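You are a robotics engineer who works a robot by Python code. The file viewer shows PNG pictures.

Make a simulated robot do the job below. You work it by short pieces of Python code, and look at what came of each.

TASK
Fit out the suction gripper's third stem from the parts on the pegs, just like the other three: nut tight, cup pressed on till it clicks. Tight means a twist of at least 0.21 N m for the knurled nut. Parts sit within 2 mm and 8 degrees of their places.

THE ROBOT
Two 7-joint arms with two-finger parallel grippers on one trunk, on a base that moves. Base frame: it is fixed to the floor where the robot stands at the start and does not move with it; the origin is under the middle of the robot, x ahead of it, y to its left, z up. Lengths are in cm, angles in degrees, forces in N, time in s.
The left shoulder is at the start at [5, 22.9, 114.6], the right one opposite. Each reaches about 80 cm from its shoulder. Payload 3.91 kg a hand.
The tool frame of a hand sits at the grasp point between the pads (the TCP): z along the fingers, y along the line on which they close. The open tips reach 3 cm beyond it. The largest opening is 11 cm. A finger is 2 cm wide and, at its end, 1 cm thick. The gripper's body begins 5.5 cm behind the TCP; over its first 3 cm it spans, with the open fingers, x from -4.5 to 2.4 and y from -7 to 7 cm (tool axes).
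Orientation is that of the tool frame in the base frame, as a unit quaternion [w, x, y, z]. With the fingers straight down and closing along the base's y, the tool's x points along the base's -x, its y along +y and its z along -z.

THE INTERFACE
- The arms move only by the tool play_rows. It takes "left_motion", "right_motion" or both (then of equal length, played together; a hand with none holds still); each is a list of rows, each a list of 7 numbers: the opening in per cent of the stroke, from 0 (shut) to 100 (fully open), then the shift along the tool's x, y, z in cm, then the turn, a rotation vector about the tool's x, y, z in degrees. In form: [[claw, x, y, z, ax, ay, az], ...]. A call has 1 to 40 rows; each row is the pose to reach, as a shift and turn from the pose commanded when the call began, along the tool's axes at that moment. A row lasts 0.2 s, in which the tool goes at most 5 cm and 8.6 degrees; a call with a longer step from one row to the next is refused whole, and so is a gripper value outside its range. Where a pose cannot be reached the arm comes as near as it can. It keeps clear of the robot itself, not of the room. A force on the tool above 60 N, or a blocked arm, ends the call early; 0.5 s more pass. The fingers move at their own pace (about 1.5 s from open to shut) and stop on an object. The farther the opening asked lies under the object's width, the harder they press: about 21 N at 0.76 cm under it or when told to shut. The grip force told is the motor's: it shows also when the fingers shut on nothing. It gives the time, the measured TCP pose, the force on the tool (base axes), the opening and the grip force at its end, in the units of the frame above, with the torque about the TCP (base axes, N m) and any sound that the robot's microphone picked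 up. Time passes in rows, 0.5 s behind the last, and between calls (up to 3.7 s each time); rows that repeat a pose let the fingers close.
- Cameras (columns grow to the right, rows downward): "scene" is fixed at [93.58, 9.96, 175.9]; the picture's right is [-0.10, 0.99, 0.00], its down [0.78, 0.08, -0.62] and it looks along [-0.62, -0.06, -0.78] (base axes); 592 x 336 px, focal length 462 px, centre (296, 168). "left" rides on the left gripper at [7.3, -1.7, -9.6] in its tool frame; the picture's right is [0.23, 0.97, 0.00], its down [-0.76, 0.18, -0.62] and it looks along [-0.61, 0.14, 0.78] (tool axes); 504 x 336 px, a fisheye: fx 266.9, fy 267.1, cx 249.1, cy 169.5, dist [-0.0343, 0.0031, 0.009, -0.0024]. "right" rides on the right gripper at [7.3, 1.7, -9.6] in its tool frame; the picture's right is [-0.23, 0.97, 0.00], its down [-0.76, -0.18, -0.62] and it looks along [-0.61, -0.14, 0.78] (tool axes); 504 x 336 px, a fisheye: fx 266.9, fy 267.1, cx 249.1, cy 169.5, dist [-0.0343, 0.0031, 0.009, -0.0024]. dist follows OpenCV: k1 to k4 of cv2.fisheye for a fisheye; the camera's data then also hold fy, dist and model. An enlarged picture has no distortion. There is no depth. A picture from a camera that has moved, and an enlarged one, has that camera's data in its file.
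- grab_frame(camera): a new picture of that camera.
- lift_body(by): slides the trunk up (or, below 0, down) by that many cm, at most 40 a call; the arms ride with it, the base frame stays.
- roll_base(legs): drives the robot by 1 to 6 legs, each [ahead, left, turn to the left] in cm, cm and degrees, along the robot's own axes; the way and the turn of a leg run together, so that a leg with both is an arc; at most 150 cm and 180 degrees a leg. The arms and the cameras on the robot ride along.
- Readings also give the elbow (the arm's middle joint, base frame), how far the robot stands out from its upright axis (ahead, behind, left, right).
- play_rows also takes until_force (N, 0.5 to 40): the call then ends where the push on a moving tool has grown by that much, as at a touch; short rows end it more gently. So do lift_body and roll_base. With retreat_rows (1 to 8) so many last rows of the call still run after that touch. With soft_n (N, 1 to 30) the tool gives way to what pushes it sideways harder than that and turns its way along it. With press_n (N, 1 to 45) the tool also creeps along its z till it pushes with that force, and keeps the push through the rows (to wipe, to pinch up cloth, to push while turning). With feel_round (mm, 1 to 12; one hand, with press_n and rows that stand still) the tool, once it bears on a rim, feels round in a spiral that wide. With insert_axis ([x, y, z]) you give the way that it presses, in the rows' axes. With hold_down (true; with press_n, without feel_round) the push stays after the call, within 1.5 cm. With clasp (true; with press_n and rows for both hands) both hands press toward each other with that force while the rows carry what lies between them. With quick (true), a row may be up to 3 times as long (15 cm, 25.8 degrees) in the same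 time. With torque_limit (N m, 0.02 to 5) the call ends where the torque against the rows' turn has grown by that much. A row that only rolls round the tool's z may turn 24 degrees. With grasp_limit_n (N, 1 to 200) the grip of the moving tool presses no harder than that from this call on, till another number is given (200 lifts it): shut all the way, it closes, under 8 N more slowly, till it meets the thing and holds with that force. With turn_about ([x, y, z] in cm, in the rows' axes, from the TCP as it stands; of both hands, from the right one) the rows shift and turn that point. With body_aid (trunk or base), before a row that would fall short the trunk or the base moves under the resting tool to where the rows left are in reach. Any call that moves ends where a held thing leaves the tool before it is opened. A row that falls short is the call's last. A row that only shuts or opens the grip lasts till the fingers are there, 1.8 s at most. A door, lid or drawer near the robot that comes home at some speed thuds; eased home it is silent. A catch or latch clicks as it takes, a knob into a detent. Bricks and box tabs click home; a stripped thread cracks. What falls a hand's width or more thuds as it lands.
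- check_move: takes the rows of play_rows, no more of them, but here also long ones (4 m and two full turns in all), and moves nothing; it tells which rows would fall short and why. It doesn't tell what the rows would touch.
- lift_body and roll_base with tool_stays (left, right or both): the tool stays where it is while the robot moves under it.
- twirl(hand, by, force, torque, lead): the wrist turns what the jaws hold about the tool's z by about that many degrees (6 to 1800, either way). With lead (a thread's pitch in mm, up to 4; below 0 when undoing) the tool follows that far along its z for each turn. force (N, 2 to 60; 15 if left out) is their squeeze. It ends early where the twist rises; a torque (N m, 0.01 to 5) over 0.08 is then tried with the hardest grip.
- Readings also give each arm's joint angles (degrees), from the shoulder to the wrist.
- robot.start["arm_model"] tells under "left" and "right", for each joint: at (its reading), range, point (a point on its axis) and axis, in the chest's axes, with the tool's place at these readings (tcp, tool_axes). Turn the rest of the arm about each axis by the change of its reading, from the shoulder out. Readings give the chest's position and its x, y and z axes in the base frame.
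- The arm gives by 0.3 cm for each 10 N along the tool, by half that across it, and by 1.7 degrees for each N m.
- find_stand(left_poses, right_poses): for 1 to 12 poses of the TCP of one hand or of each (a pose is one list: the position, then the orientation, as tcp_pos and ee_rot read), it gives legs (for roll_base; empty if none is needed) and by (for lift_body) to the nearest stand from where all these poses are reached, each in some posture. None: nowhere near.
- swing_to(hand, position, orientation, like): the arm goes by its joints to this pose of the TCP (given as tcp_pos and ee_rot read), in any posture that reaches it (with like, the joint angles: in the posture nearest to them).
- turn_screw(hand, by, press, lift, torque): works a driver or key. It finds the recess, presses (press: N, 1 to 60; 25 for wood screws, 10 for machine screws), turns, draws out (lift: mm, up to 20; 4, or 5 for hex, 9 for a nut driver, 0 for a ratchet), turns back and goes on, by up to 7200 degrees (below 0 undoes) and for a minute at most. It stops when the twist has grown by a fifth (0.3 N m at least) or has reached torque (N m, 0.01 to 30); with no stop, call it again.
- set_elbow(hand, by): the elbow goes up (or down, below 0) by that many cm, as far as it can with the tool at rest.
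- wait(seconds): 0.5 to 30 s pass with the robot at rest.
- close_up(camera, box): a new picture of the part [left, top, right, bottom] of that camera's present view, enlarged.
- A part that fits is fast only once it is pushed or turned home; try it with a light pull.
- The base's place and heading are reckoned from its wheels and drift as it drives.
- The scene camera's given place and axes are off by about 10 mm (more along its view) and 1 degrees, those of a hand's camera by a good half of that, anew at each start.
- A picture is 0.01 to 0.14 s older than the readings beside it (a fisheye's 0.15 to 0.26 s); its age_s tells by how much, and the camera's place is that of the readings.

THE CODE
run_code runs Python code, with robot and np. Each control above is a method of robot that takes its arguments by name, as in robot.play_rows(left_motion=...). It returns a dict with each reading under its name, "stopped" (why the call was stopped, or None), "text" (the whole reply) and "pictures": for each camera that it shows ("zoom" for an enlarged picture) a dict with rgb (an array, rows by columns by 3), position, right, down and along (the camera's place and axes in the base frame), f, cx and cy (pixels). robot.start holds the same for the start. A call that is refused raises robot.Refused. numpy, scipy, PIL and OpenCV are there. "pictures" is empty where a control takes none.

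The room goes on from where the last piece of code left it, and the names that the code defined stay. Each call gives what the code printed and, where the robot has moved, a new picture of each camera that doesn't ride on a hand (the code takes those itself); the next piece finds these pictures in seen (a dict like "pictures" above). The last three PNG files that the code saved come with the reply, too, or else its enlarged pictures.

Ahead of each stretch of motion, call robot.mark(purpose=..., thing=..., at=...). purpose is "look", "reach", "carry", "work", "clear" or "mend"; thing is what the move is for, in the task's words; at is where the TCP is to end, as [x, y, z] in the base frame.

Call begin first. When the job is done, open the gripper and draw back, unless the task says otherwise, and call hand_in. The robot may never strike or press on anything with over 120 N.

Request:
begin()

```text
The code runs in /workdir/runs/start0.
clock: 0.0
left_tcp_pos: [36.89, 19.08, 120.5]
left_ee_rot: [0.0, -0.001, 1.0, 0.0]
left_ft_force: [-0.4, -1.2, -0.2]
left_moment: [0.03, 0.02, 0.0]
left_gripper_width: 11.03
left_grip_force: 0.1
left_joint angles: [118.1, 44.9, -77.1, 103.8, 119.7, -115.2, 68.2]
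left_elbow: [25.24, 43.27, 125.97]
right_tcp_pos: [27.05, -10.11, 119.73]
right_ee_rot: [-0.001, 0.0, 1.0, 0.0]
right_ft_force: [0.5, -0.2, 0.4]
right_moment: [-0.01, -0.02, 0.0]
right_gripper_width: 10.98
right_grip_force: 0.0
right_joint angles: [112.7, 30.9, -62.3, 117.7, 128.4, -112.4, 99.7]
right_elbow: [30.15, -37.14, 126.03]
trunk travel left (down, up): [-36.6, 13.7]
robot x, y, heading: [-0.22, 0.35, 0.2]
stands out: [41.5, 29.5, 50.0, 44.1]
chest position: [-0.01, 0.05, 114.72]
chest axes: [[1.0, 0.0, 0.0], [0.0, 1.0, 0.0], [0.0, 0.0, 1.0]]
at 0 s; pictures: scene
```

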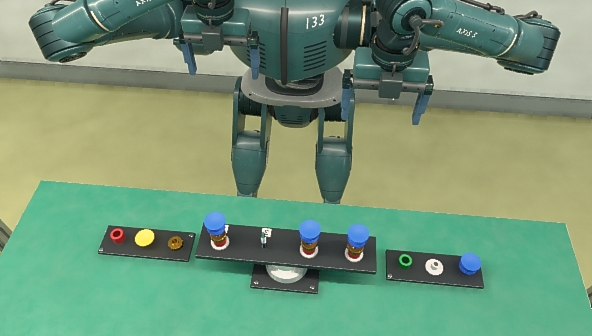

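```python
from PIL import Image
print(robot.start.keys())
print({k:v for k,v in robot.start['pictures']['scene'].items() if k!='rgb'})
print(robot.start['arm_model'])
def save(p,n):
    Image.fromarray(p['rgb']).save(n)
Z={}
for n,b in dict(a=[190,195,290,275],b=[285,205,385,285],c=[90,210,200,275]).items():
    r=robot.close_up(camera='scene',box=b)
    p=r['pictures']['zoom'];Z[n]=p;save(p,n+'.png');print(p['rgb'].shape,{k:v for k,v in p.items() if k!='rgb'})
```

```text
dict_keys(['stopped', 'text', 'clock', 'left_tcp_pos', 'left_ee_rot', 'left_ft_force', 'left_moment', 'left_gripper_width', 'left_grip_force', 'left_joint angles', 'left_elbow', 'right_tcp_pos', 'right_ee_rot', 'right_ft_force', 'right_moment', 'right_gripper_width', 'right_grip_force', 'right_joint angles', 'right_elbow', 'trunk travel left (down, up)', 'robot x, y, heading', 'stands out', 'chest position', 'chest axes', 'pictures', 'arm_model'])
{'position': array([ 93.58,   9.96, 175.9 ]), 'right': array([-0.1028,  0.9947,  0.    ]), 'down': array([ 0.7768,  0.0803, -0.6245]), 'along': array([-0.6212, -0.0642, -0.781 ]), 'f': 461.6, 'cx': 296.0, 'cy': 168.0, 'age_s': 0.094}
{'left': {'at': [118.09, 44.87, -77.11, 103.84, 119.72, -115.17, 68.18], 'range': [[-66.0, 170.0], [-23.0, 147.0], [-147.0, 147.0], [2.0, 144.0], [-164.0, 164.0], [-115.0, 115.0], [-172.0, 172.0]], 'point': [[5.0, 16.46, 0.0], [5.0, 22.9, 0.0], [10.81, 29.46, 3.1], [25.38, 43.39, 11.39], [30.08, 36.37, 16.37], [36.97, 19.25, 25.05], [36.97, 19.24, 19.55]], 'axis': [[0.0, -1.0, 0.0], [-0.4709, 0.0, 0.8822], [-0.6252, -0.7056, -0.3337], [0.5978, -0.158, -0.7859], [-0.3377, 0.8395, -0.4257], [-0.9278, -0.3731, 0.0001], [-0.0001, 0.0005, 1.0]], 'slides': [False, False, False, False, False, False, False], 'tcp': [36.97, 19.24, 6.05],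 'tool_axes': [[-1.0, -0.0016, -0.0001], [-0.0016, 1.0, -0.0005], [0.0001, -0.0005, -1.0]]}, 'right': {'at': [112.67, 30.86, -62.26, 117.65, 128.37, -112.43, 99.72], 'range': [[-66.0, 170.0], [-23.0, 147.0], [-147.0, 147.0], [2.0, 144.0], [-164.0, 164.0], [-115.0, 115.0], [-172.0, 172.0]], 'point': [[5.0, -16.46, 0.0], [5.0, -22.9, 0.0], [12.37, -27.67, 3.08], [30.04, -37.28, 11.46], [30.17, -28.74, 16.28], [27.0, -10.15, 24.07], [27.0, -10.15, 18.57]], 'axis': [[0.0, -1.0, 0.0], [0.3854, 0.0, -0.9228], [0.7922, -0.5129, 0.3308], [-0.5614, -0.3995, 0.7248], [-0.1555, 0.9111, 0.3818], [0.9857, 0.1683, -0.0002], [-0.0002, 0.0003, -1.0]], 'slides': [False, False, False, False, False, False, False], 'tcp': [26.99, -10.15, 5.07], 'tool_axes': [[-1.0, 0.0005, 0.0002], [0.0005, 1.0, 0.0003], [-0.0002, 0.0003, -1.0]]}}
(336, 592, 3) {'position': array([ 93.58,   9.96, 175.9 ]), 'right': array([-0.1028,  0.9947,  0.    ]), 'down': array([ 0.7768,  0.0803, -0.6245]), 'along': array([-0.6212, -0.0642, -0.781 ]), 'f': 1938.6, 'cx': 531.2, 'cy': -113.4, 'age_s': 0.094}
(336, 592, 3) {'position': array([ 93.58,   9.96, 175.9 ]), 'right': array([-0.1028,  0.9947,  0.    ]), 'down': array([ 0.7768,  0.0803, -0.6245]), 'along': array([-0.6212, -0.0642, -0.781 ]), 'f': 1938.6, 'cx': 132.2, 'cy': -155.4, 'age_s': 0.094}
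(336, 592, 3) {'position': array([ 93.58,   9.96, 175.9 ]), 'right': array([-0.1028,  0.9947,  0.    ]), 'down': array([ 0.7768,  0.0803, -0.6245]), 'along': array([-0.6212, -0.0642, -0.781 ]), 'f': 2386.0, 'cx': 1076.6, 'cy': -217.1, 'age_s': 0.094}
at 0 s; pictures: a.png, b.png, c.png
```

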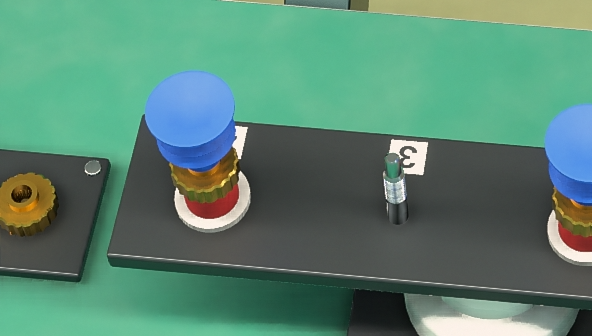

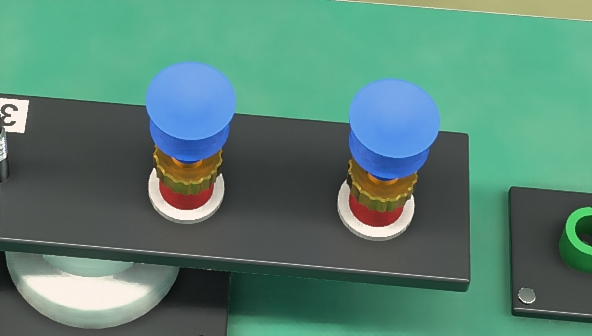

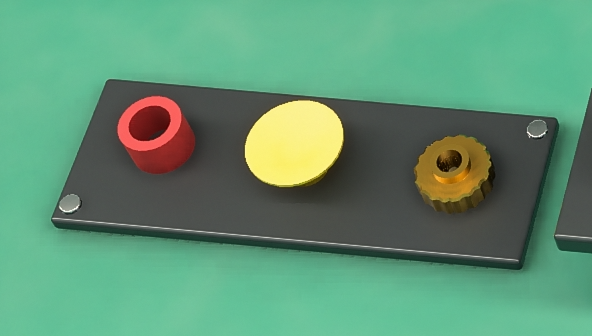

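```python
for n,b in dict(d=[380,235,490,300],e=[240,215,340,271],f=[415,245,485,285]).items():
    r=robot.close_up(camera='scene',box=b)
    p=r['pictures']['zoom'];Z[n]=p
    Image.fromarray(p['rgb']).resize((1184,672),Image.LANCZOS).save(n+'.png');print(p['rgb'].shape,{k:v for k,v in p.items() if k!='rgb'})
```

```text
(336, 592, 3) {'position': array([ 93.58,   9.96, 175.9 ]), 'right': array([-0.1028,  0.9947,  0.    ]), 'down': array([ 0.7768,  0.0803, -0.6245]), 'along': array([-0.6212, -0.0642, -0.781 ]), 'f': 2386.0, 'cx': -422.5, 'cy': -346.3, 'age_s': 0.094}
(336, 592, 3) {'position': array([ 93.58,   9.96, 175.9 ]), 'right': array([-0.1028,  0.9947,  0.    ]), 'down': array([ 0.7768,  0.0803, -0.6245]), 'along': array([-0.6212, -0.0642, -0.781 ]), 'f': 2732.5, 'cx': 331.5, 'cy': -276.0, 'age_s': 0.094}
(336, 592, 3) {'position': array([ 93.58,   9.96, 175.9 ]), 'right': array([-0.1028,  0.9947,  0.    ]), 'down': array([ 0.7768,  0.0803, -0.6245]), 'along': array([-0.6212, -0.0642, -0.781 ]), 'f': 3877.2, 'cx': -997.6, 'cy': -646.8, 'age_s': 0.094}
at 0 s; pictures: d.png, e.png, f.png
```

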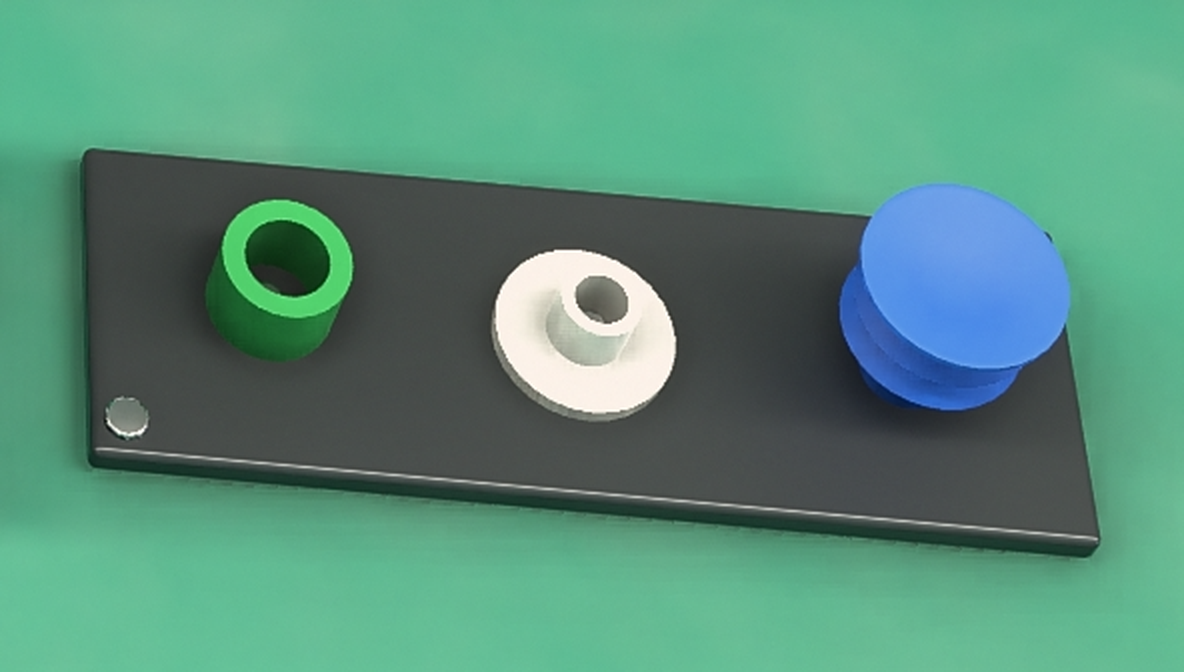

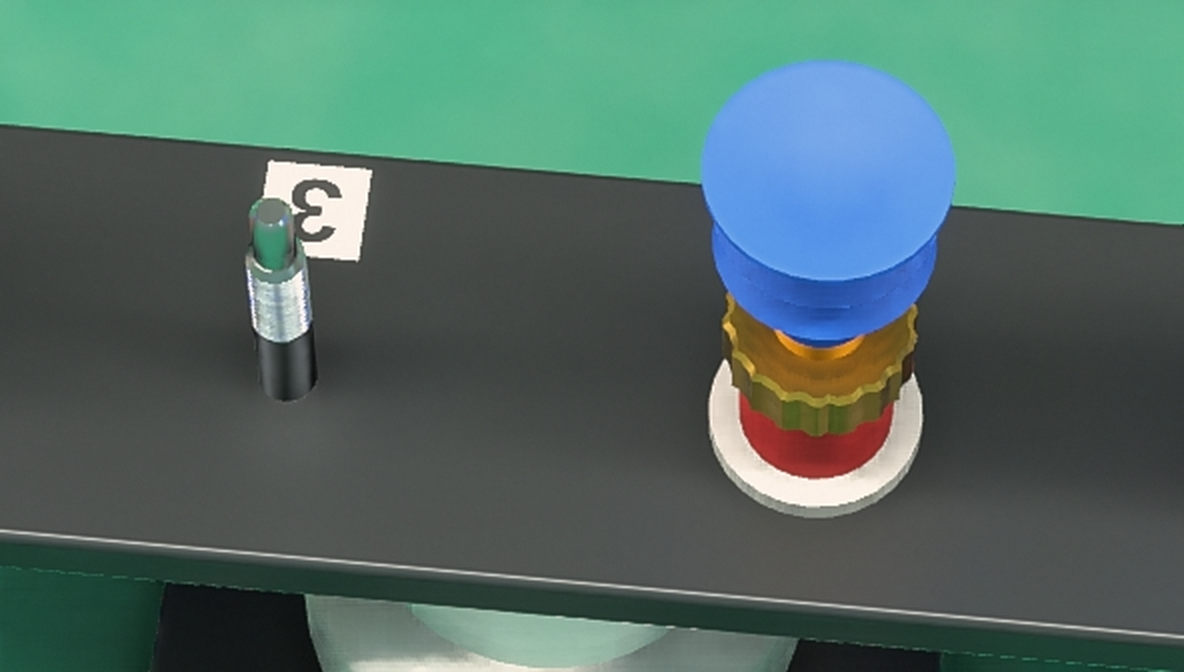

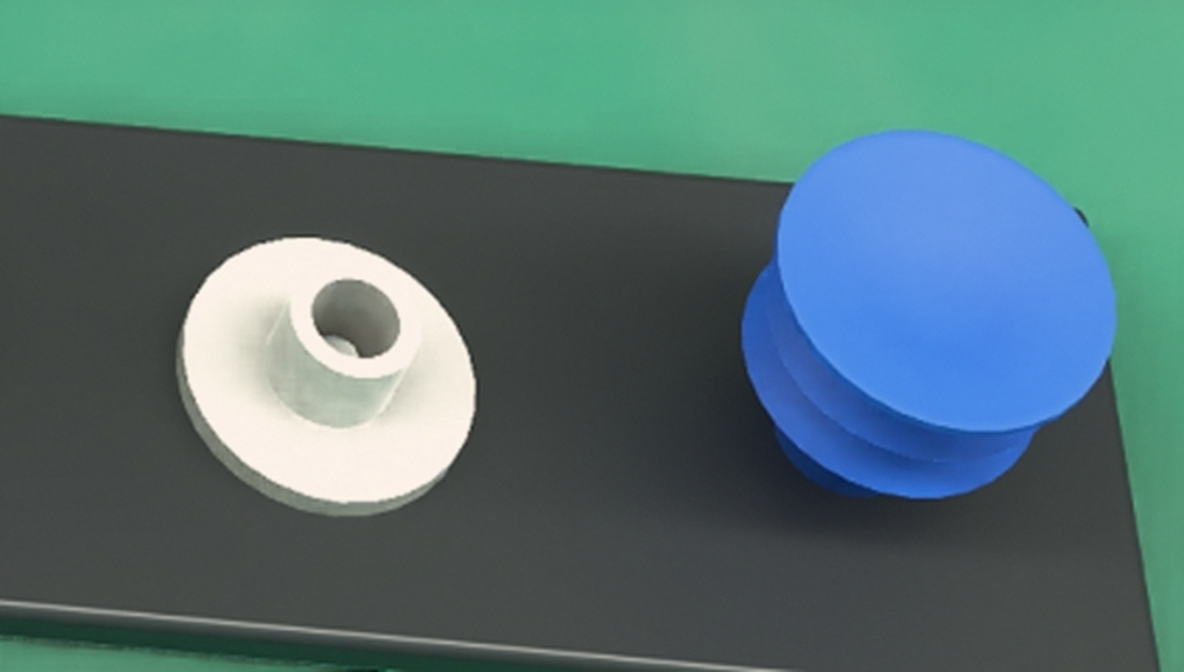

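```python
H={}
for c in ['left','right']:
    p=robot.grab_frame(camera=c)['pictures'][c];H[c]=p
    Image.fromarray(p['rgb']).resize((1008,672),Image.LANCZOS).save(c+'.png');print({k:v for k,v in p.items() if k!='rgb'})
```

```text
{'position': array([ 29.8 ,  17.64, 130.27]), 'right': array([-2.274e-01,  9.738e-01,  2.000e-04]), 'down': array([0.7612, 0.1776, 0.6237]), 'along': array([ 0.6073,  0.142 , -0.7817]), 'f': 266.9, 'cx': 249.1, 'cy': 169.5, 'fy': 267.1, 'dist': array([-0.0343,  0.0031,  0.009 , -0.0024]), 'model': 'fisheye', 'age_s': 0.216}
{'position': array([ 19.68,  -8.6 , 129.19]), 'right': array([0.228 , 0.9736, 0.001 ]), 'down': array([ 0.762 , -0.1791,  0.6223]), 'along': array([ 0.6061, -0.1412, -0.7827]), 'f': 266.9, 'cx': 249.1, 'cy': 169.5, 'fy': 267.1, 'dist': array([-0.0343,  0.0031,  0.009 , -0.0024]), 'model': 'fisheye', 'age_s': 0.195}
at 0 s; pictures: left.png, right.png
```

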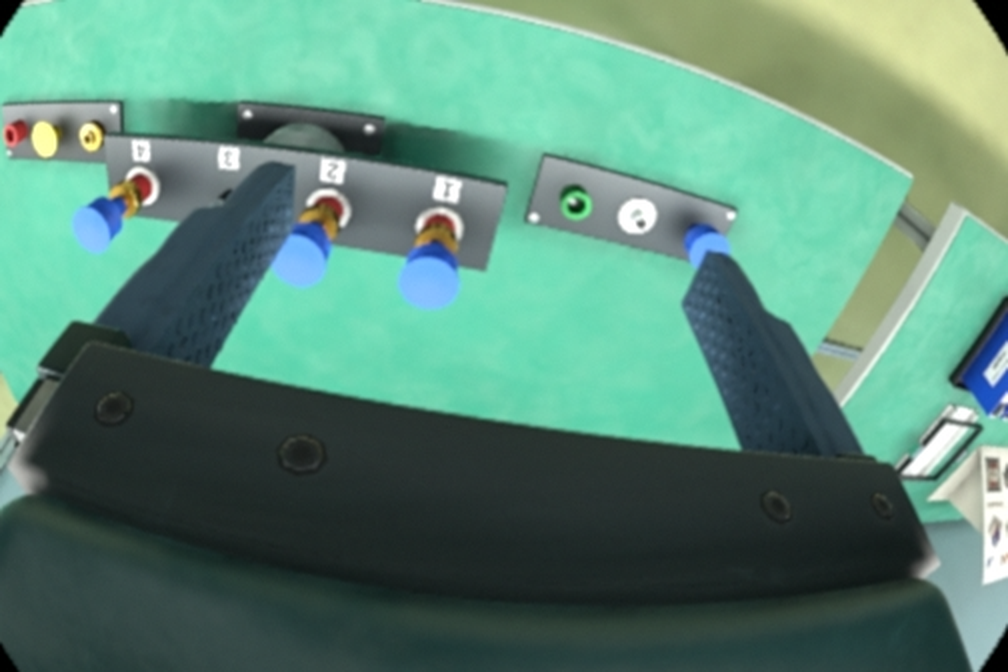

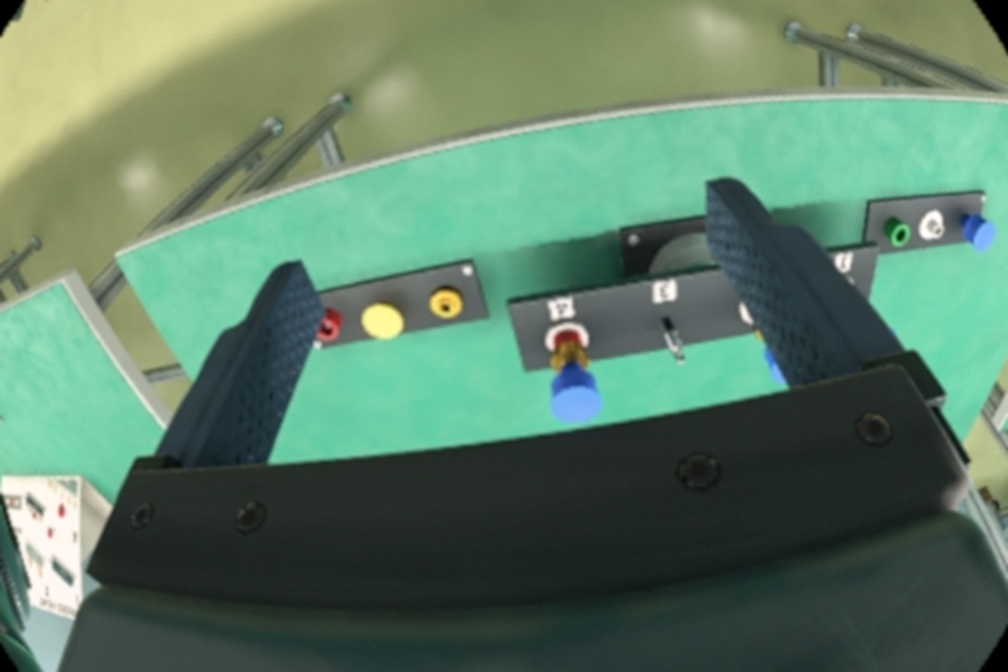

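```python
def zoom(cam,b,n,s=2):
    p=robot.close_up(camera=cam,box=b)['pictures']['zoom'];Z[n]=p
    h,w=p['rgb'].shape[:2]
    Image.fromarray(p['rgb']).resize((w*s,h*s),Image.LANCZOS).save(n+'.png');print(n,p['rgb'].shape,{k:v for k,v in p.items() if k!='rgb'})
    return p
zoom('left',[255,60,385,147],'L1');zoom('left',[125,65,260,160],'L2');zoom('right',[245,125,375,215],'R1');
```

```text
L1 (504, 504, 3) {'position': array([ 29.8 ,  17.64, 130.27]), 'right': array([-2.274e-01,  9.738e-01,  2.000e-04]), 'down': array([0.7612, 0.1776, 0.6237]), 'along': array([ 0.6073,  0.142 , -0.7817]), 'f': 859.7, 'cx': -19.2, 'cy': 498.6, 'age_s': 0.216}
L2 (504, 504, 3) {'position': array([ 29.8 ,  17.64, 130.27]), 'right': array([-2.274e-01,  9.738e-01,  2.000e-04]), 'down': array([0.7612, 0.1776, 0.6237]), 'along': array([ 0.6073,  0.142 , -0.7817]), 'f': 862.7, 'cx': 466.2, 'cy': 463.4, 'age_s': 0.216}
R1 (504, 504, 3) {'position': array([ 19.68,  -8.6 , 129.19]), 'right': array([0.228 , 0.9736, 0.001 ]), 'down': array([ 0.762 , -0.1791,  0.6223]), 'along': array([ 0.6061, -0.1412, -0.7827]), 'f': 939.2, 'cx': 14.4, 'cy': 249.9, 'age_s': 0.195}
at 0 s; pictures: L1.png, L2.png, R1.png
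```

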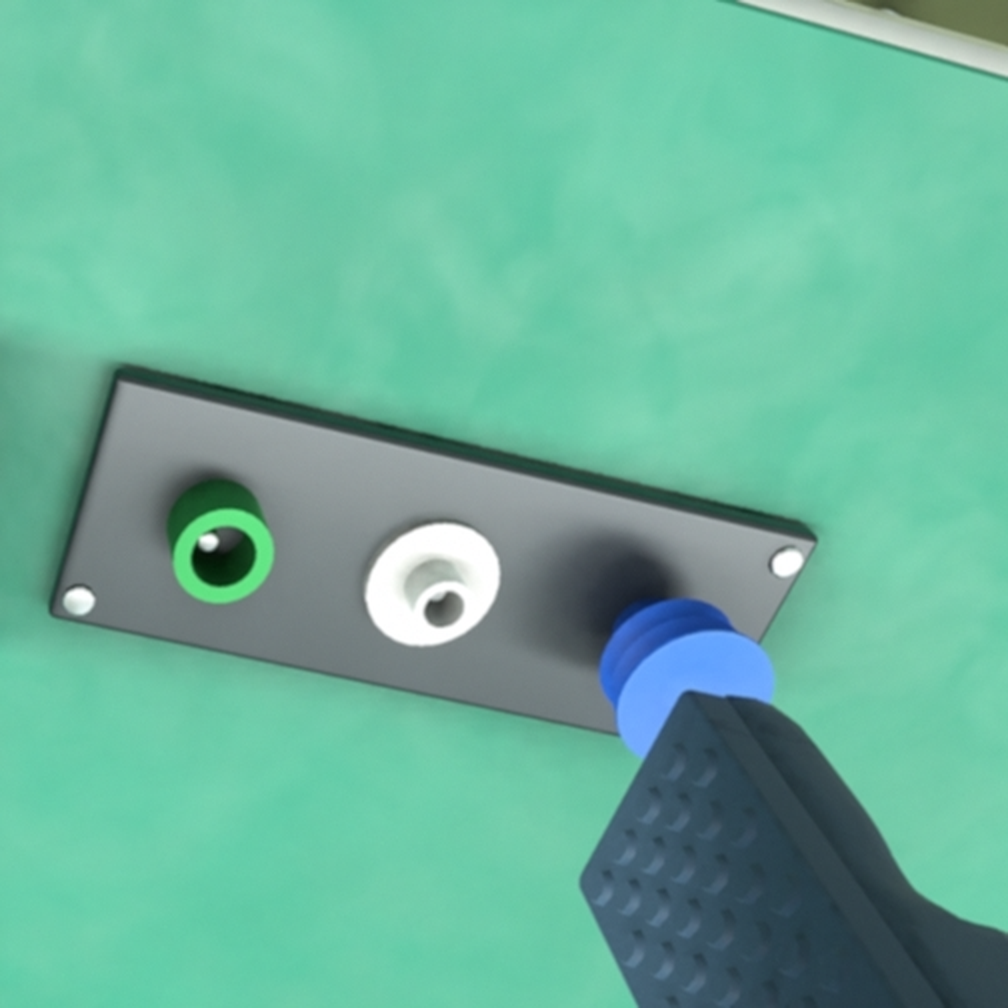

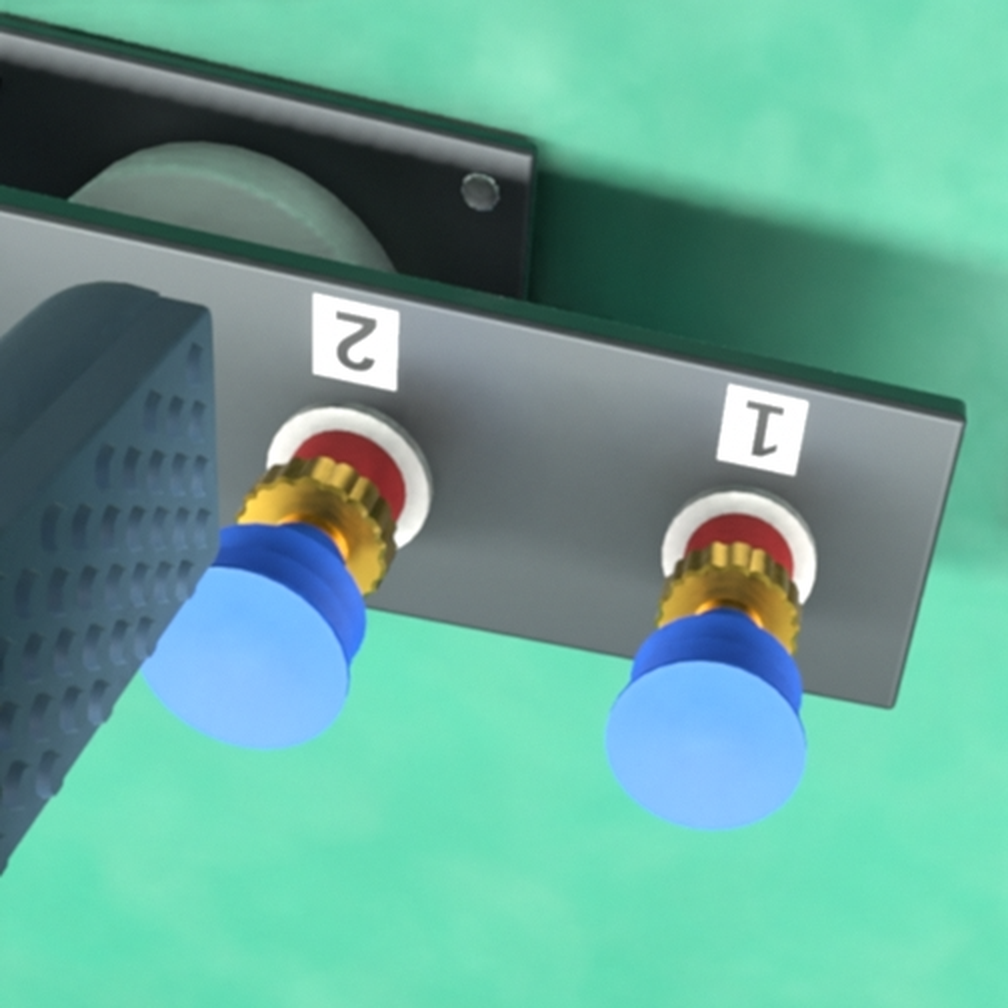

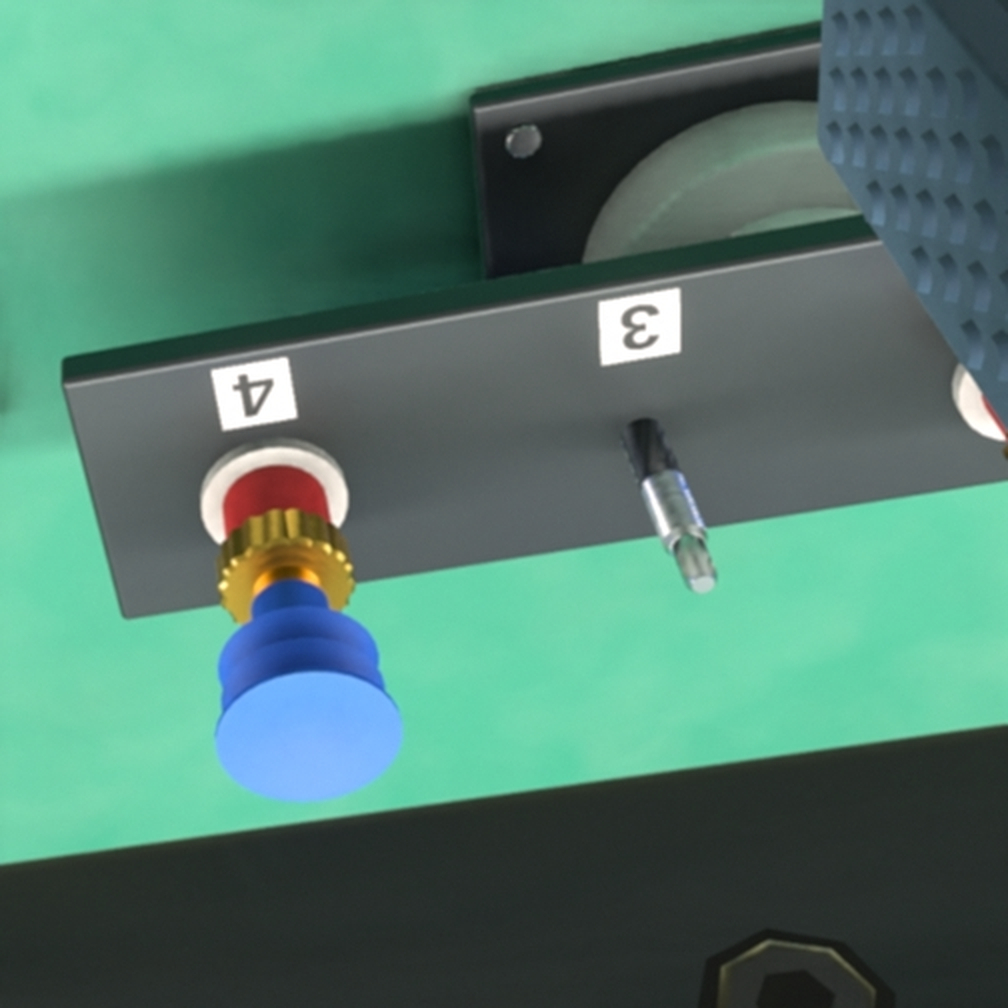

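```python
zoom('right',[145,115,255,190],'R2');zoom('left',[0,40,130,130],'L3');zoom('right',[415,80,504,145],'R3');
```

```text
R2 (504, 504, 3) {'position': array([ 19.68,  -8.6 , 129.19]), 'right': array([0.228 , 0.9736, 0.001 ]), 'down': array([ 0.762 , -0.1791,  0.6223]), 'along': array([ 0.6061, -0.1412, -0.7827]), 'f': 1137.9, 'cx': 478.1, 'cy': 330.5, 'age_s': 0.195}
L3 (504, 504, 3) {'position': array([ 29.8 ,  17.64, 130.27]), 'right': array([-2.274e-01,  9.738e-01,  2.000e-04]), 'down': array([0.7612, 0.1776, 0.6237]), 'along': array([ 0.6073,  0.142 , -0.7817]), 'f': 429.7, 'cx': 712.9, 'cy': 471.7, 'age_s': 0.216}
R3 (504, 504, 3) {'position': array([ 19.68,  -8.6 , 129.19]), 'right': array([0.228 , 0.9736, 0.001 ]), 'down': array([ 0.762 , -0.1791,  0.6223]), 'along': array([ 0.6061, -0.1412, -0.7827]), 'f': 578.8, 'cx': -423.3, 'cy': 445.6, 'age_s': 0.195}
at 0 s; pictures: R2.png, L3.png, R3.png
```

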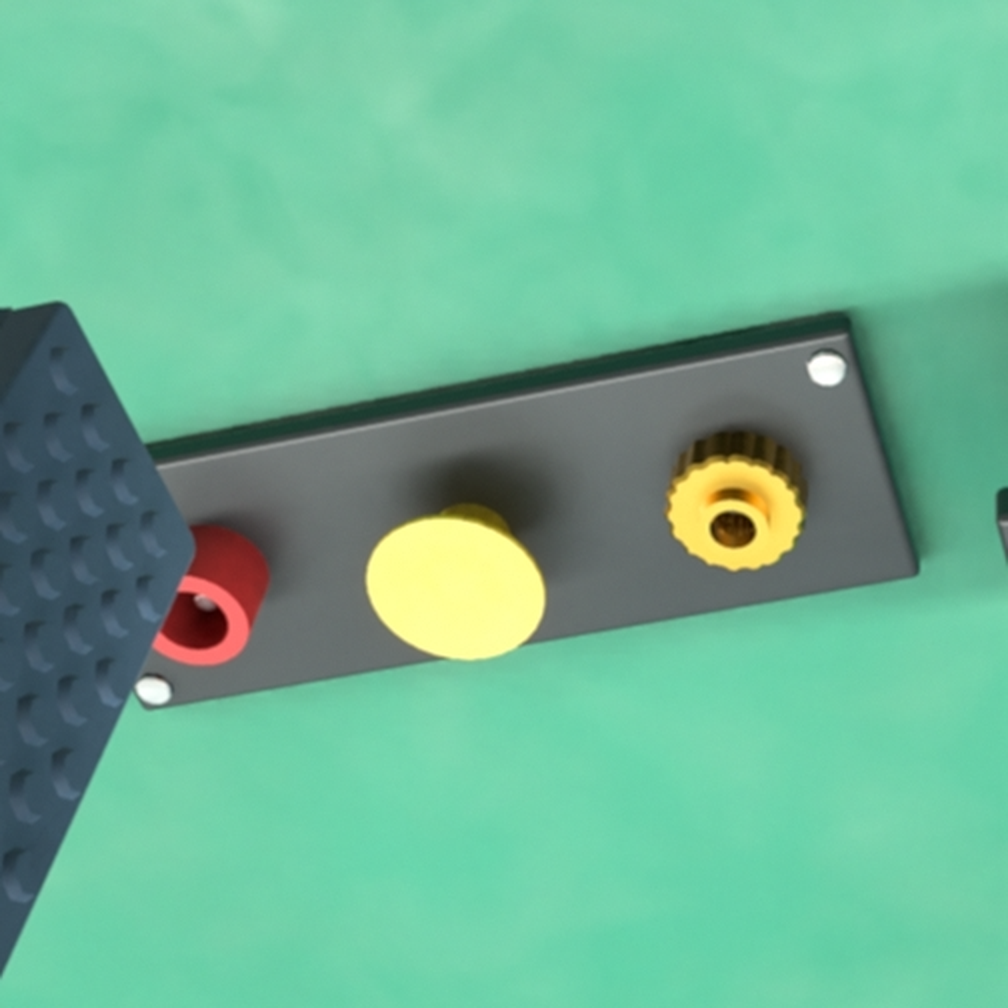

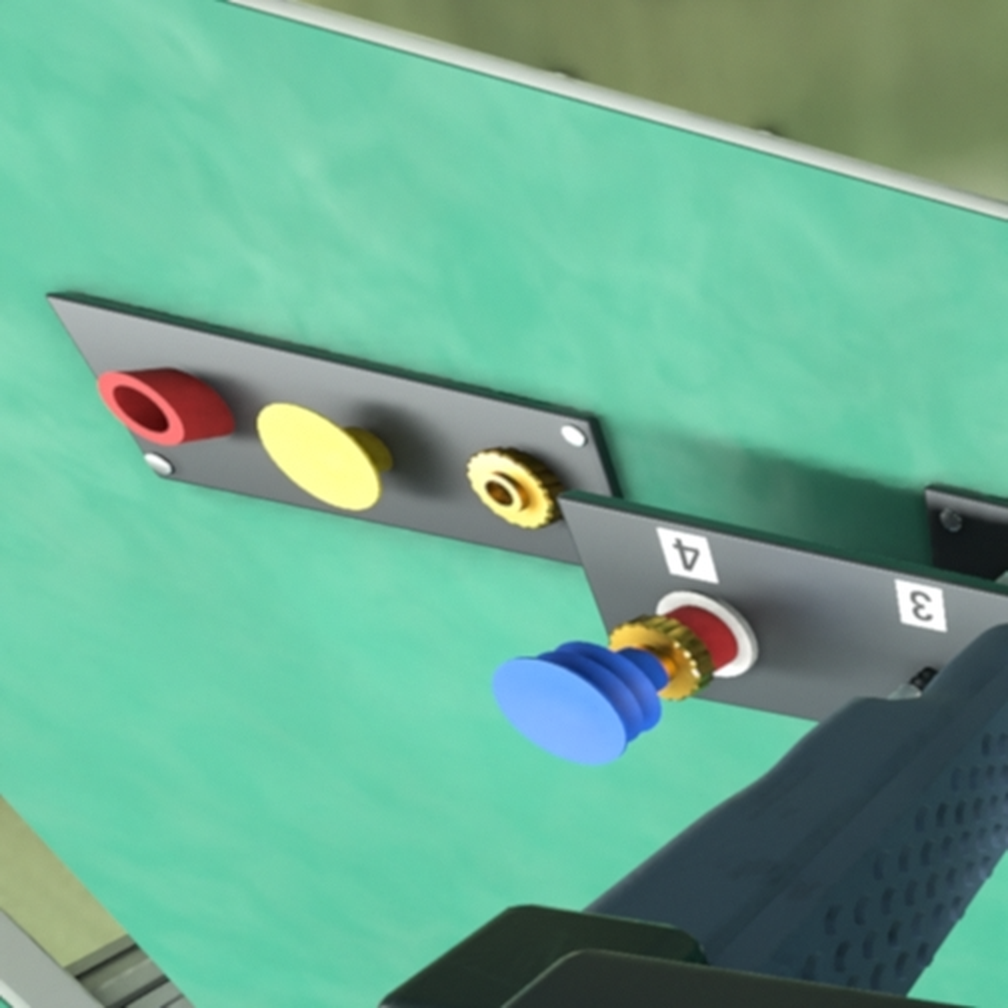

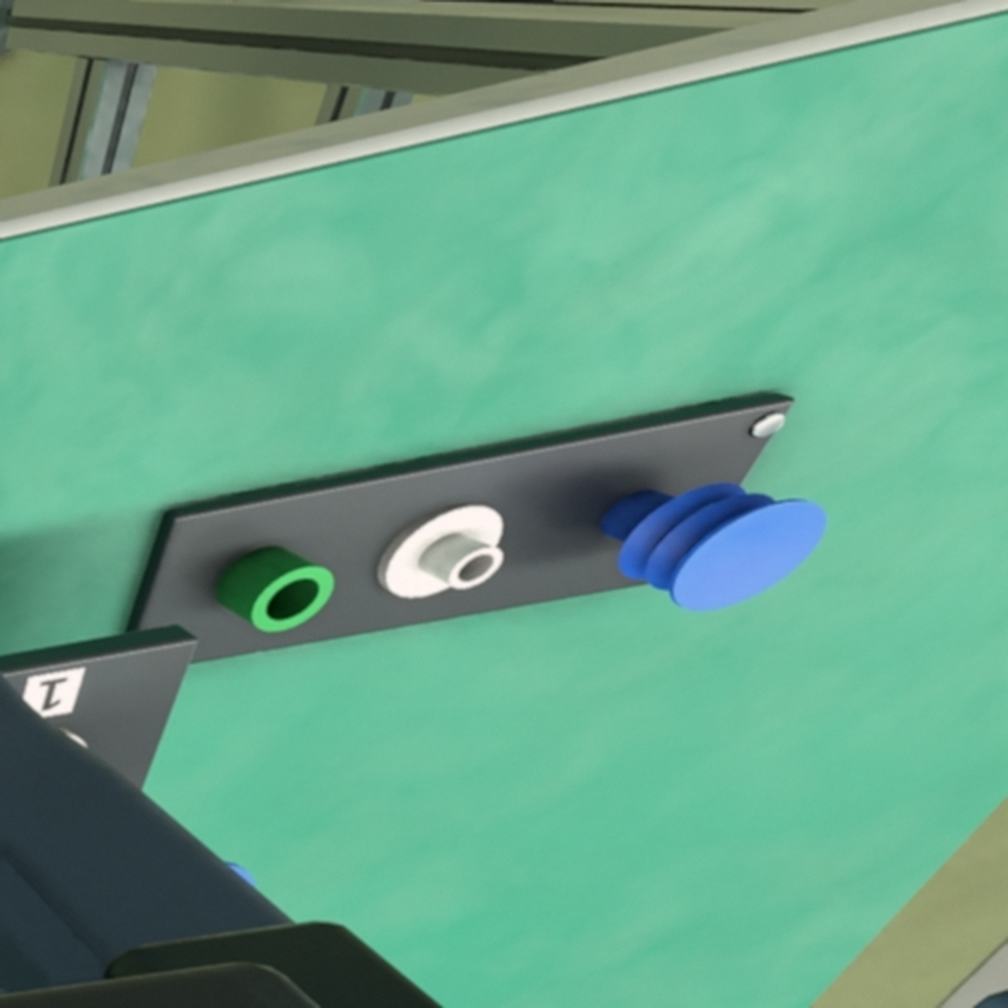

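```python
from scipy.spatial.transform import Rotation as Rot
from scipy.optimize import least_squares
CAM={'a':'scene','b':'scene','c':'scene','d':'scene','e':'scene','f':'scene','L1':'left','L2':'left','L3':'left','R1':'right','R2':'right','R3':'right'}
SC={k:2 for k in CAM};SC.update(a=1,b=1,c=1)
GRP={k:('S' if v=='scene' else v[0]+'0') for k,v in CAM.items()}
OBS={
'sA':dict(d=(127,414),L1=(79,600)),
'sB':dict(L1=(787,562),R3=(768,425)),
'green':dict(d=(288,258),L1=(223,556),R3=(292,598)),
'white':dict(d=(601,299),f=(356,318),L1=(443,608),R3=(475,567)),
'blue':dict(d=(965,275),R3=(748,554)),
'sC':dict(c=(537,128),R2=(827,369),L3=(573,435)),
'sD':dict(c=(70,202),R2=(153,690),L3=(157,463)),
'red':dict(c=(149.5,122),L3=(140,408),R2=(193,621)),
'yellow':dict(c=(294.5,143),R2=(456,588),L3=(321,456)),
'nut':dict(c=(452,160),R2=(733,529),L3=(499,491)),
'cup4':dict(a=(190,108.5),R1=(309,735),L3=(561,710)),
'l3a':dict(e=(269,160),R1=(598,300),L3=(895,579)),
'l3b':dict(e=(373,169),R1=(680,289),L3=(942,588)),
'l3c':dict(e=(359,261),R1=(681,353),L3=(947,632)),
'l3d':dict(R1=(601,366),L3=(901,622)),
'l4a':dict(R1=(211,369),L3=(656,527)),
'l4b':dict(R1=(288,357),L3=(705,537)),
'l4c':dict(R1=(298,419),L3=(719,584)),
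'l4d':dict(R1=(222,431),L3=(670,573)),
'tip':dict(e=(271,211),R1=(703,583)),
'cup1':dict(b=(394.5,117),L2=(706,744)),
'cup2':dict(b=(191,101),e=(828,170),L2=(245,657)),
'barNR':dict(a=(143,115),R1=(64,385),L3=(558,498)),
'barFR':dict(a=(108,254),R1=(125,617)),
'barNL':dict(b=(468,133),L2=(965,421),R3=(197,642)),
'barFL':dict(b=(469,279),L2=(893,708)),
}
DC={c:np.zeros(6) for c in ['scene','left','right']};DG={}
def camRP(n,DC_=None,DG_=None):
    DC_=DC if DC_ is None else DC_;DG_=DG if DG_ is None else DG_
    p=Z[n];R=np.array([p['right'],p['down'],p['along']]).T
    d=DC_[CAM[n]];g=DG_.get(GRP[n],np.zeros(6))
    return Rot.from_rotvec(np.radians(g[3:])).as_matrix()@R@Rot.from_rotvec(np.radians(d[3:])).as_matrix(), p['position']+R@d[:3]+g[:3]
def proj(n,X,RP=None):
    R,P=camRP(n) if RP is None else RP;p=Z[n]
    v=(np.asarray(X)-P)@R
    return SC[n]*np.stack([p['f']*v[...,0]/v[...,2]+p['cx'],p['f']*v[...,1]/v[...,2]+p['cy']],-1)
def ray(n,uv):
    R,P=camRP(n);p=Z[n]
    d=R@np.array([(uv[0]/SC[n]-p['cx'])/p['f'],(uv[1]/SC[n]-p['cy'])/p['f'],1]);return P,d/np.linalg.norm(d)
def tri(o):
    A=np.zeros((3,3));b=np.zeros(3)
    for n,uv in o.items():
        P,d=ray(n,uv);M=np.eye(3)-np.outer(d,d);A+=M;b+=M@P
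    return np.linalg.solve(A,b)
def onz(n,uv,z):
    P,d=ray(n,uv);return P+d*(z-P[2])/d[2]
def BA(extra=None,verbose=True):
    global DC,DG,PT
    names=list(OBS);groups=sorted(set(GRP[n] for o in OBS.values() for n in o)-{'S'})
    cams=['scene','left','right']
    x0=np.concatenate([DC[c] for c in cams]+[DG.get(g,np.zeros(6)) for g in groups]+[tri(OBS[k]) for k in names])
    def un(x):
        dc={c:x[6*i:6*i+6] for i,c in enumerate(cams)};o=18
        dg={g:x[o+6*i:o+6*i+6] for i,g in enumerate(groups)};o+=6*len(groups)
        return dc,dg,{k:x[o+3*i:o+3*i+3] for i,k in enumerate(names)}
    def res(x):
        dc,dg,pt=un(x);r=[]
        RP={n:camRP(n,dc,dg) for n in CAM}
        for k in names:
            for n,uv in OBS[k].items(): r+=list((proj(n,pt[k],RP[n])-uv)/(0.75*SC[n]))
        r+=list(dc['scene']/[.7,.7,1.2,.7,.7,.7])
        for c in ['left','right']: r+=list(dc[c]/[.35,.35,.6,.4,.4,.4])
        for g in groups: r+=list(dg[g]/[.12,.12,.12,.1,.1,.1])
        for grp in (['sA','sB','sC','sD'],['cup1','cup2','cup4'],['l3a','l3b','l3c','l3d','l4a','l4b','l4c','l4d'],['barNR','barFR','barNL','barFL']):
            zz=np.array([pt[k][2] for k in grp]);r+=list((zz-zz.mean())/0.03)
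        if extra: r+=list(extra(dc,dg,pt,RP))
        return np.array(r)
    s=least_squares(res,x0,loss='soft_l1',f_scale=2);DC,DG,PT=un(s.x)
    sd=np.sqrt(np.diag(np.linalg.inv(s.jac.T@s.jac)));a,b,c=un(sd)
    if verbose:
        print('cost',s.cost,len(s.fun))
        for k in DC: print(k,DC[k].round(2),a[k].round(2))
        for k in DG: print(k,DG[k].round(2))
        for k in names: print(k,PT[k].round(2),c[k].round(2),{n:(proj(n,PT[k])-uv).round(1).tolist() for n,uv in OBS[k].items()})
np.set_printoptions(suppress=True,linewidth=150)
BA()
```

```text
cost 13.139668479692869 183
scene [ 0.22  0.12  0.25 -0.52  0.24  0.26] [0.43 0.52 0.91 0.31 0.25 0.22]
left [-0.04  0.04  0.21 -0.1   0.02  0.28] [0.29 0.27 0.4  0.25 0.22 0.23]
right [-0.05 -0.02 -0.31 -0.14 -0.29 -0.82] [0.3  0.28 0.41 0.28 0.23 0.24]
l0 [ 0.01 -0.   -0.    0.01 -0.   -0.01]
r0 [-0.01 -0.    0.01 -0.04 -0.    0.02]
sA [49.88 25.7  86.05] [0.46 0.38 0.69] {'d': [0.0, -0.2], 'L1': [-0.1, 0.3]}
sB [44.5  44.28 86.05] [0.46 0.57 0.69] {'L1': [-0.6, 0.1], 'R3': [0.6, -0.2]}
green [47.02 28.73 87.83] [0.44 0.41 0.67] {'d': [-0.0, -0.1], 'L1': [0.5, -0.3], 'R3': [-0.4, 0.8]}
white [47.22 35.02 87.62] [0.45 0.47 0.67] {'d': [0.6, 0.1], 'f': [-0.5, -0.1], 'L1': [0.7, 0.1], 'R3': [-0.3, 0.2]}
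blue [47.19 41.57 89.9 ] [0.46 0.53 0.65] {'d': [0.5, -0.5], 'R3': [-0.7, 0.2]}
sC [ 44.49 -17.75  86.05] [0.43 0.4  0.69] {'c': [0.4, 0.2], 'R2': [-0.7, 0.3], 'L3': [-0.1, -0.2]}
sD [ 49.87 -36.42  86.06] [0.49 0.59 0.69] {'c': [-0.1, 0.2], 'R2': [0.4, -0.2], 'L3': [-0.4, -0.7]}
red [ 46.82 -33.43  87.95] [0.46 0.56 0.66] {'c': [0.4, 0.1], 'L3': [0.1, 0.4], 'R2': [-1.0, 0.2]}
yellow [ 47.19 -27.09  87.95] [0.46 0.49 0.66] {'c': [-0.1, -0.1], 'R2': [0.1, -0.4], 'L3': [-0.1, 0.8]}
nut [ 47.16 -20.5   87.62] [0.45 0.42 0.67] {'c': [-1.1, -0.4], 'R2': [1.5, -1.0], 'L3': [0.7, 1.1]}
cup4 [ 49.22  -9.5  100.88] [0.42 0.32 0.52] {'a': [0.1, 0.0], 'R1': [-0.5, -0.6], 'L3': [0.2, 0.8]}
l3a [45.1  -1.42 92.62] [0.41 0.29 0.6 ] {'e': [0.1, -0.3], 'R1': [0.2, 1.2], 'L3': [0.1, -1.1]}
l3b [45.13  0.42 92.64] [0.41 0.28 0.6 ] {'e': [-0.2, 0.3], 'R1': [0.2, -0.9], 'L3': [-0.5, 0.8]}
l3c [46.96  0.42 92.64] [0.42 0.28 0.6 ] {'e': [0.2, 0.2], 'R1': [-0.0, -0.0], 'L3': [-0.3, -0.2]}
l3d [46.94 -1.42 92.63] [0.42 0.29 0.6 ] {'R1': [-0.1, 0.1], 'L3': [0.3, -0.2]}
l4a [ 45.11 -10.42  92.63] [0.41 0.33 0.6 ] {'R1': [0.1, 0.8], 'L3': [0.3, -1.2]}
l4b [45.12 -8.61 92.64] [0.41 0.32 0.6 ] {'R1': [-0.5, -0.1], 'L3': [0.9, -0.0]}
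l4c [46.98 -8.6  92.63] [0.43 0.32 0.6 ] {'R1': [0.1, 0.1], 'L3': [-0.1, -0.2]}
l4d [ 46.95 -10.45  92.63] [0.43 0.33 0.6 ] {'R1': [0.1, 0.2], 'L3': [-0.1, -0.3]}
tip [49.23 -0.49 98.07] [0.42 0.28 0.55] {'e': [-0.2, 0.0], 'R1': [0.2, -0.1]}
cup1 [ 49.21  17.52 100.88] [0.42 0.31 0.52] {'b': [-0.5, 0.1], 'L2': [0.8, -0.1]}
cup2 [ 49.24   8.54 100.86] [0.42 0.28 0.52] {'b': [0.0, -0.2], 'e': [0.9, 0.2], 'L2': [-1.1, 0.3]}
barNR [ 44.88 -13.94  92.54] [0.42 0.36 0.61] {'a': [0.2, -0.0], 'R1': [-0.0, 0.6], 'L3': [-0.2, -0.5]}
barFR [ 52.56 -13.93  92.53] [0.46 0.37 0.61] {'a': [-0.0, -0.3], 'R1': [0.2, 0.8]}
barNL [44.85 21.93 92.56] [0.41 0.34 0.61] {'b': [-0.3, 0.5], 'L2': [-0.4, 0.4], 'R3': [0.6, -2.6]}
barFL [52.56 21.92 92.55] [0.46 0.35 0.61] {'b': [0.1, 0.2], 'L2': [-0.3, -0.5]}
at 0 s; pictures: none, as the robot has not moved
```

```python
from PIL import ImageDraw
def circ(c,r,z,N=72):
    t=np.linspace(0,2*np.pi,N+1);return np.stack([c[0]+r*np.cos(t),c[1]+r*np.sin(t),np.full_like(t,z)],1)
def overlay(n,circs,crop=None,s=4,out=400):
    im=Image.fromarray(Z[n]['rgb']);im=im.resize((im.width*s,im.height*s),Image.LANCZOS);d=ImageDraw.Draw(im)
    al=[]
    for C in circs:
        uv=proj(n,C)/SC[n]*s;al.append(uv)
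        for u in uv: d.ellipse([u[0]-.8,u[1]-.8,u[0]+.8,u[1]+.8],fill=(255,0,255))
    al=np.concatenate(al);c=(al.max(0)+al.min(0))/2;h=(al.max(0)-al.min(0)).max()*.6
    return im.crop([int(c[0]-h),int(c[1]-h),int(c[0]+h),int(c[1]+h)]).resize((out,out),Image.LANCZOS)
def sheet(ims,n,cols=3):
    w=ims[0].width;rows=(len(ims)+cols-1)//cols
    S=Image.new('RGB',(w*cols,w*rows))
    for i,m in enumerate(ims):S.paste(m,(i%cols*w,i//cols*w))
    S.save(n)
zt=85.9;zb=92.6
def M_white(c,z):return [circ(c,1.8,z),circ(c,1.8,z+.3),circ(c,.8,z+.3),circ(c,.8,z+1.7),circ(c,.54,z+1.7)]
def M_red(c,z):return [circ(c,1.3,z),circ(c,1.3,z+2),circ(c,.87,z+2)]
def M_nut(c,z):return [circ(c,1.6,z),circ(c,1.6,z+1.1),circ(c,.7,z+1.1),circ(c,.7,z+1.7)]
def M_cup(c,z):return [circ(c,.9,z),circ(c,1.8,z+2),circ(c,1.7,z+2.9),circ(c,2,z+4)]
def M_stem(c,z):return [circ(c,.5,z),circ(c,.5,z+2),circ(c,.5,z+4),circ(c,.35,z+4),circ(c,.35,z+5.3),circ(c,.22,z+5.5)]
sheet([overlay(n,M_white(PT['white'],zt)) for n in ['f','L1','R3']]+[overlay(n,M_red(PT['red'],zt)) for n in ['c','R2','L3']],'o1.png')
sheet([overlay(n,M_nut(PT['nut'],zt)) for n in ['c','R2','L3']]+[overlay(n,M_cup(PT['blue'],zt)) for n in ['f','L1','R3']],'o2.png')
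c=PT['cup4'];full=M_white(c,zb)[:2]+M_red(c,zb+.3)[:1]+M_nut(c,zb+2.3)+M_cup(c,96.88)
sheet([overlay(n,full,out=500) for n in ['a','R1','L3']]+[overlay(n,M_stem(PT['tip'],zb),out=500) for n in ['e','R1']],'o3.png')
```

```text
at 0 s; pictures: o1.png, o2.png, o3.png
```

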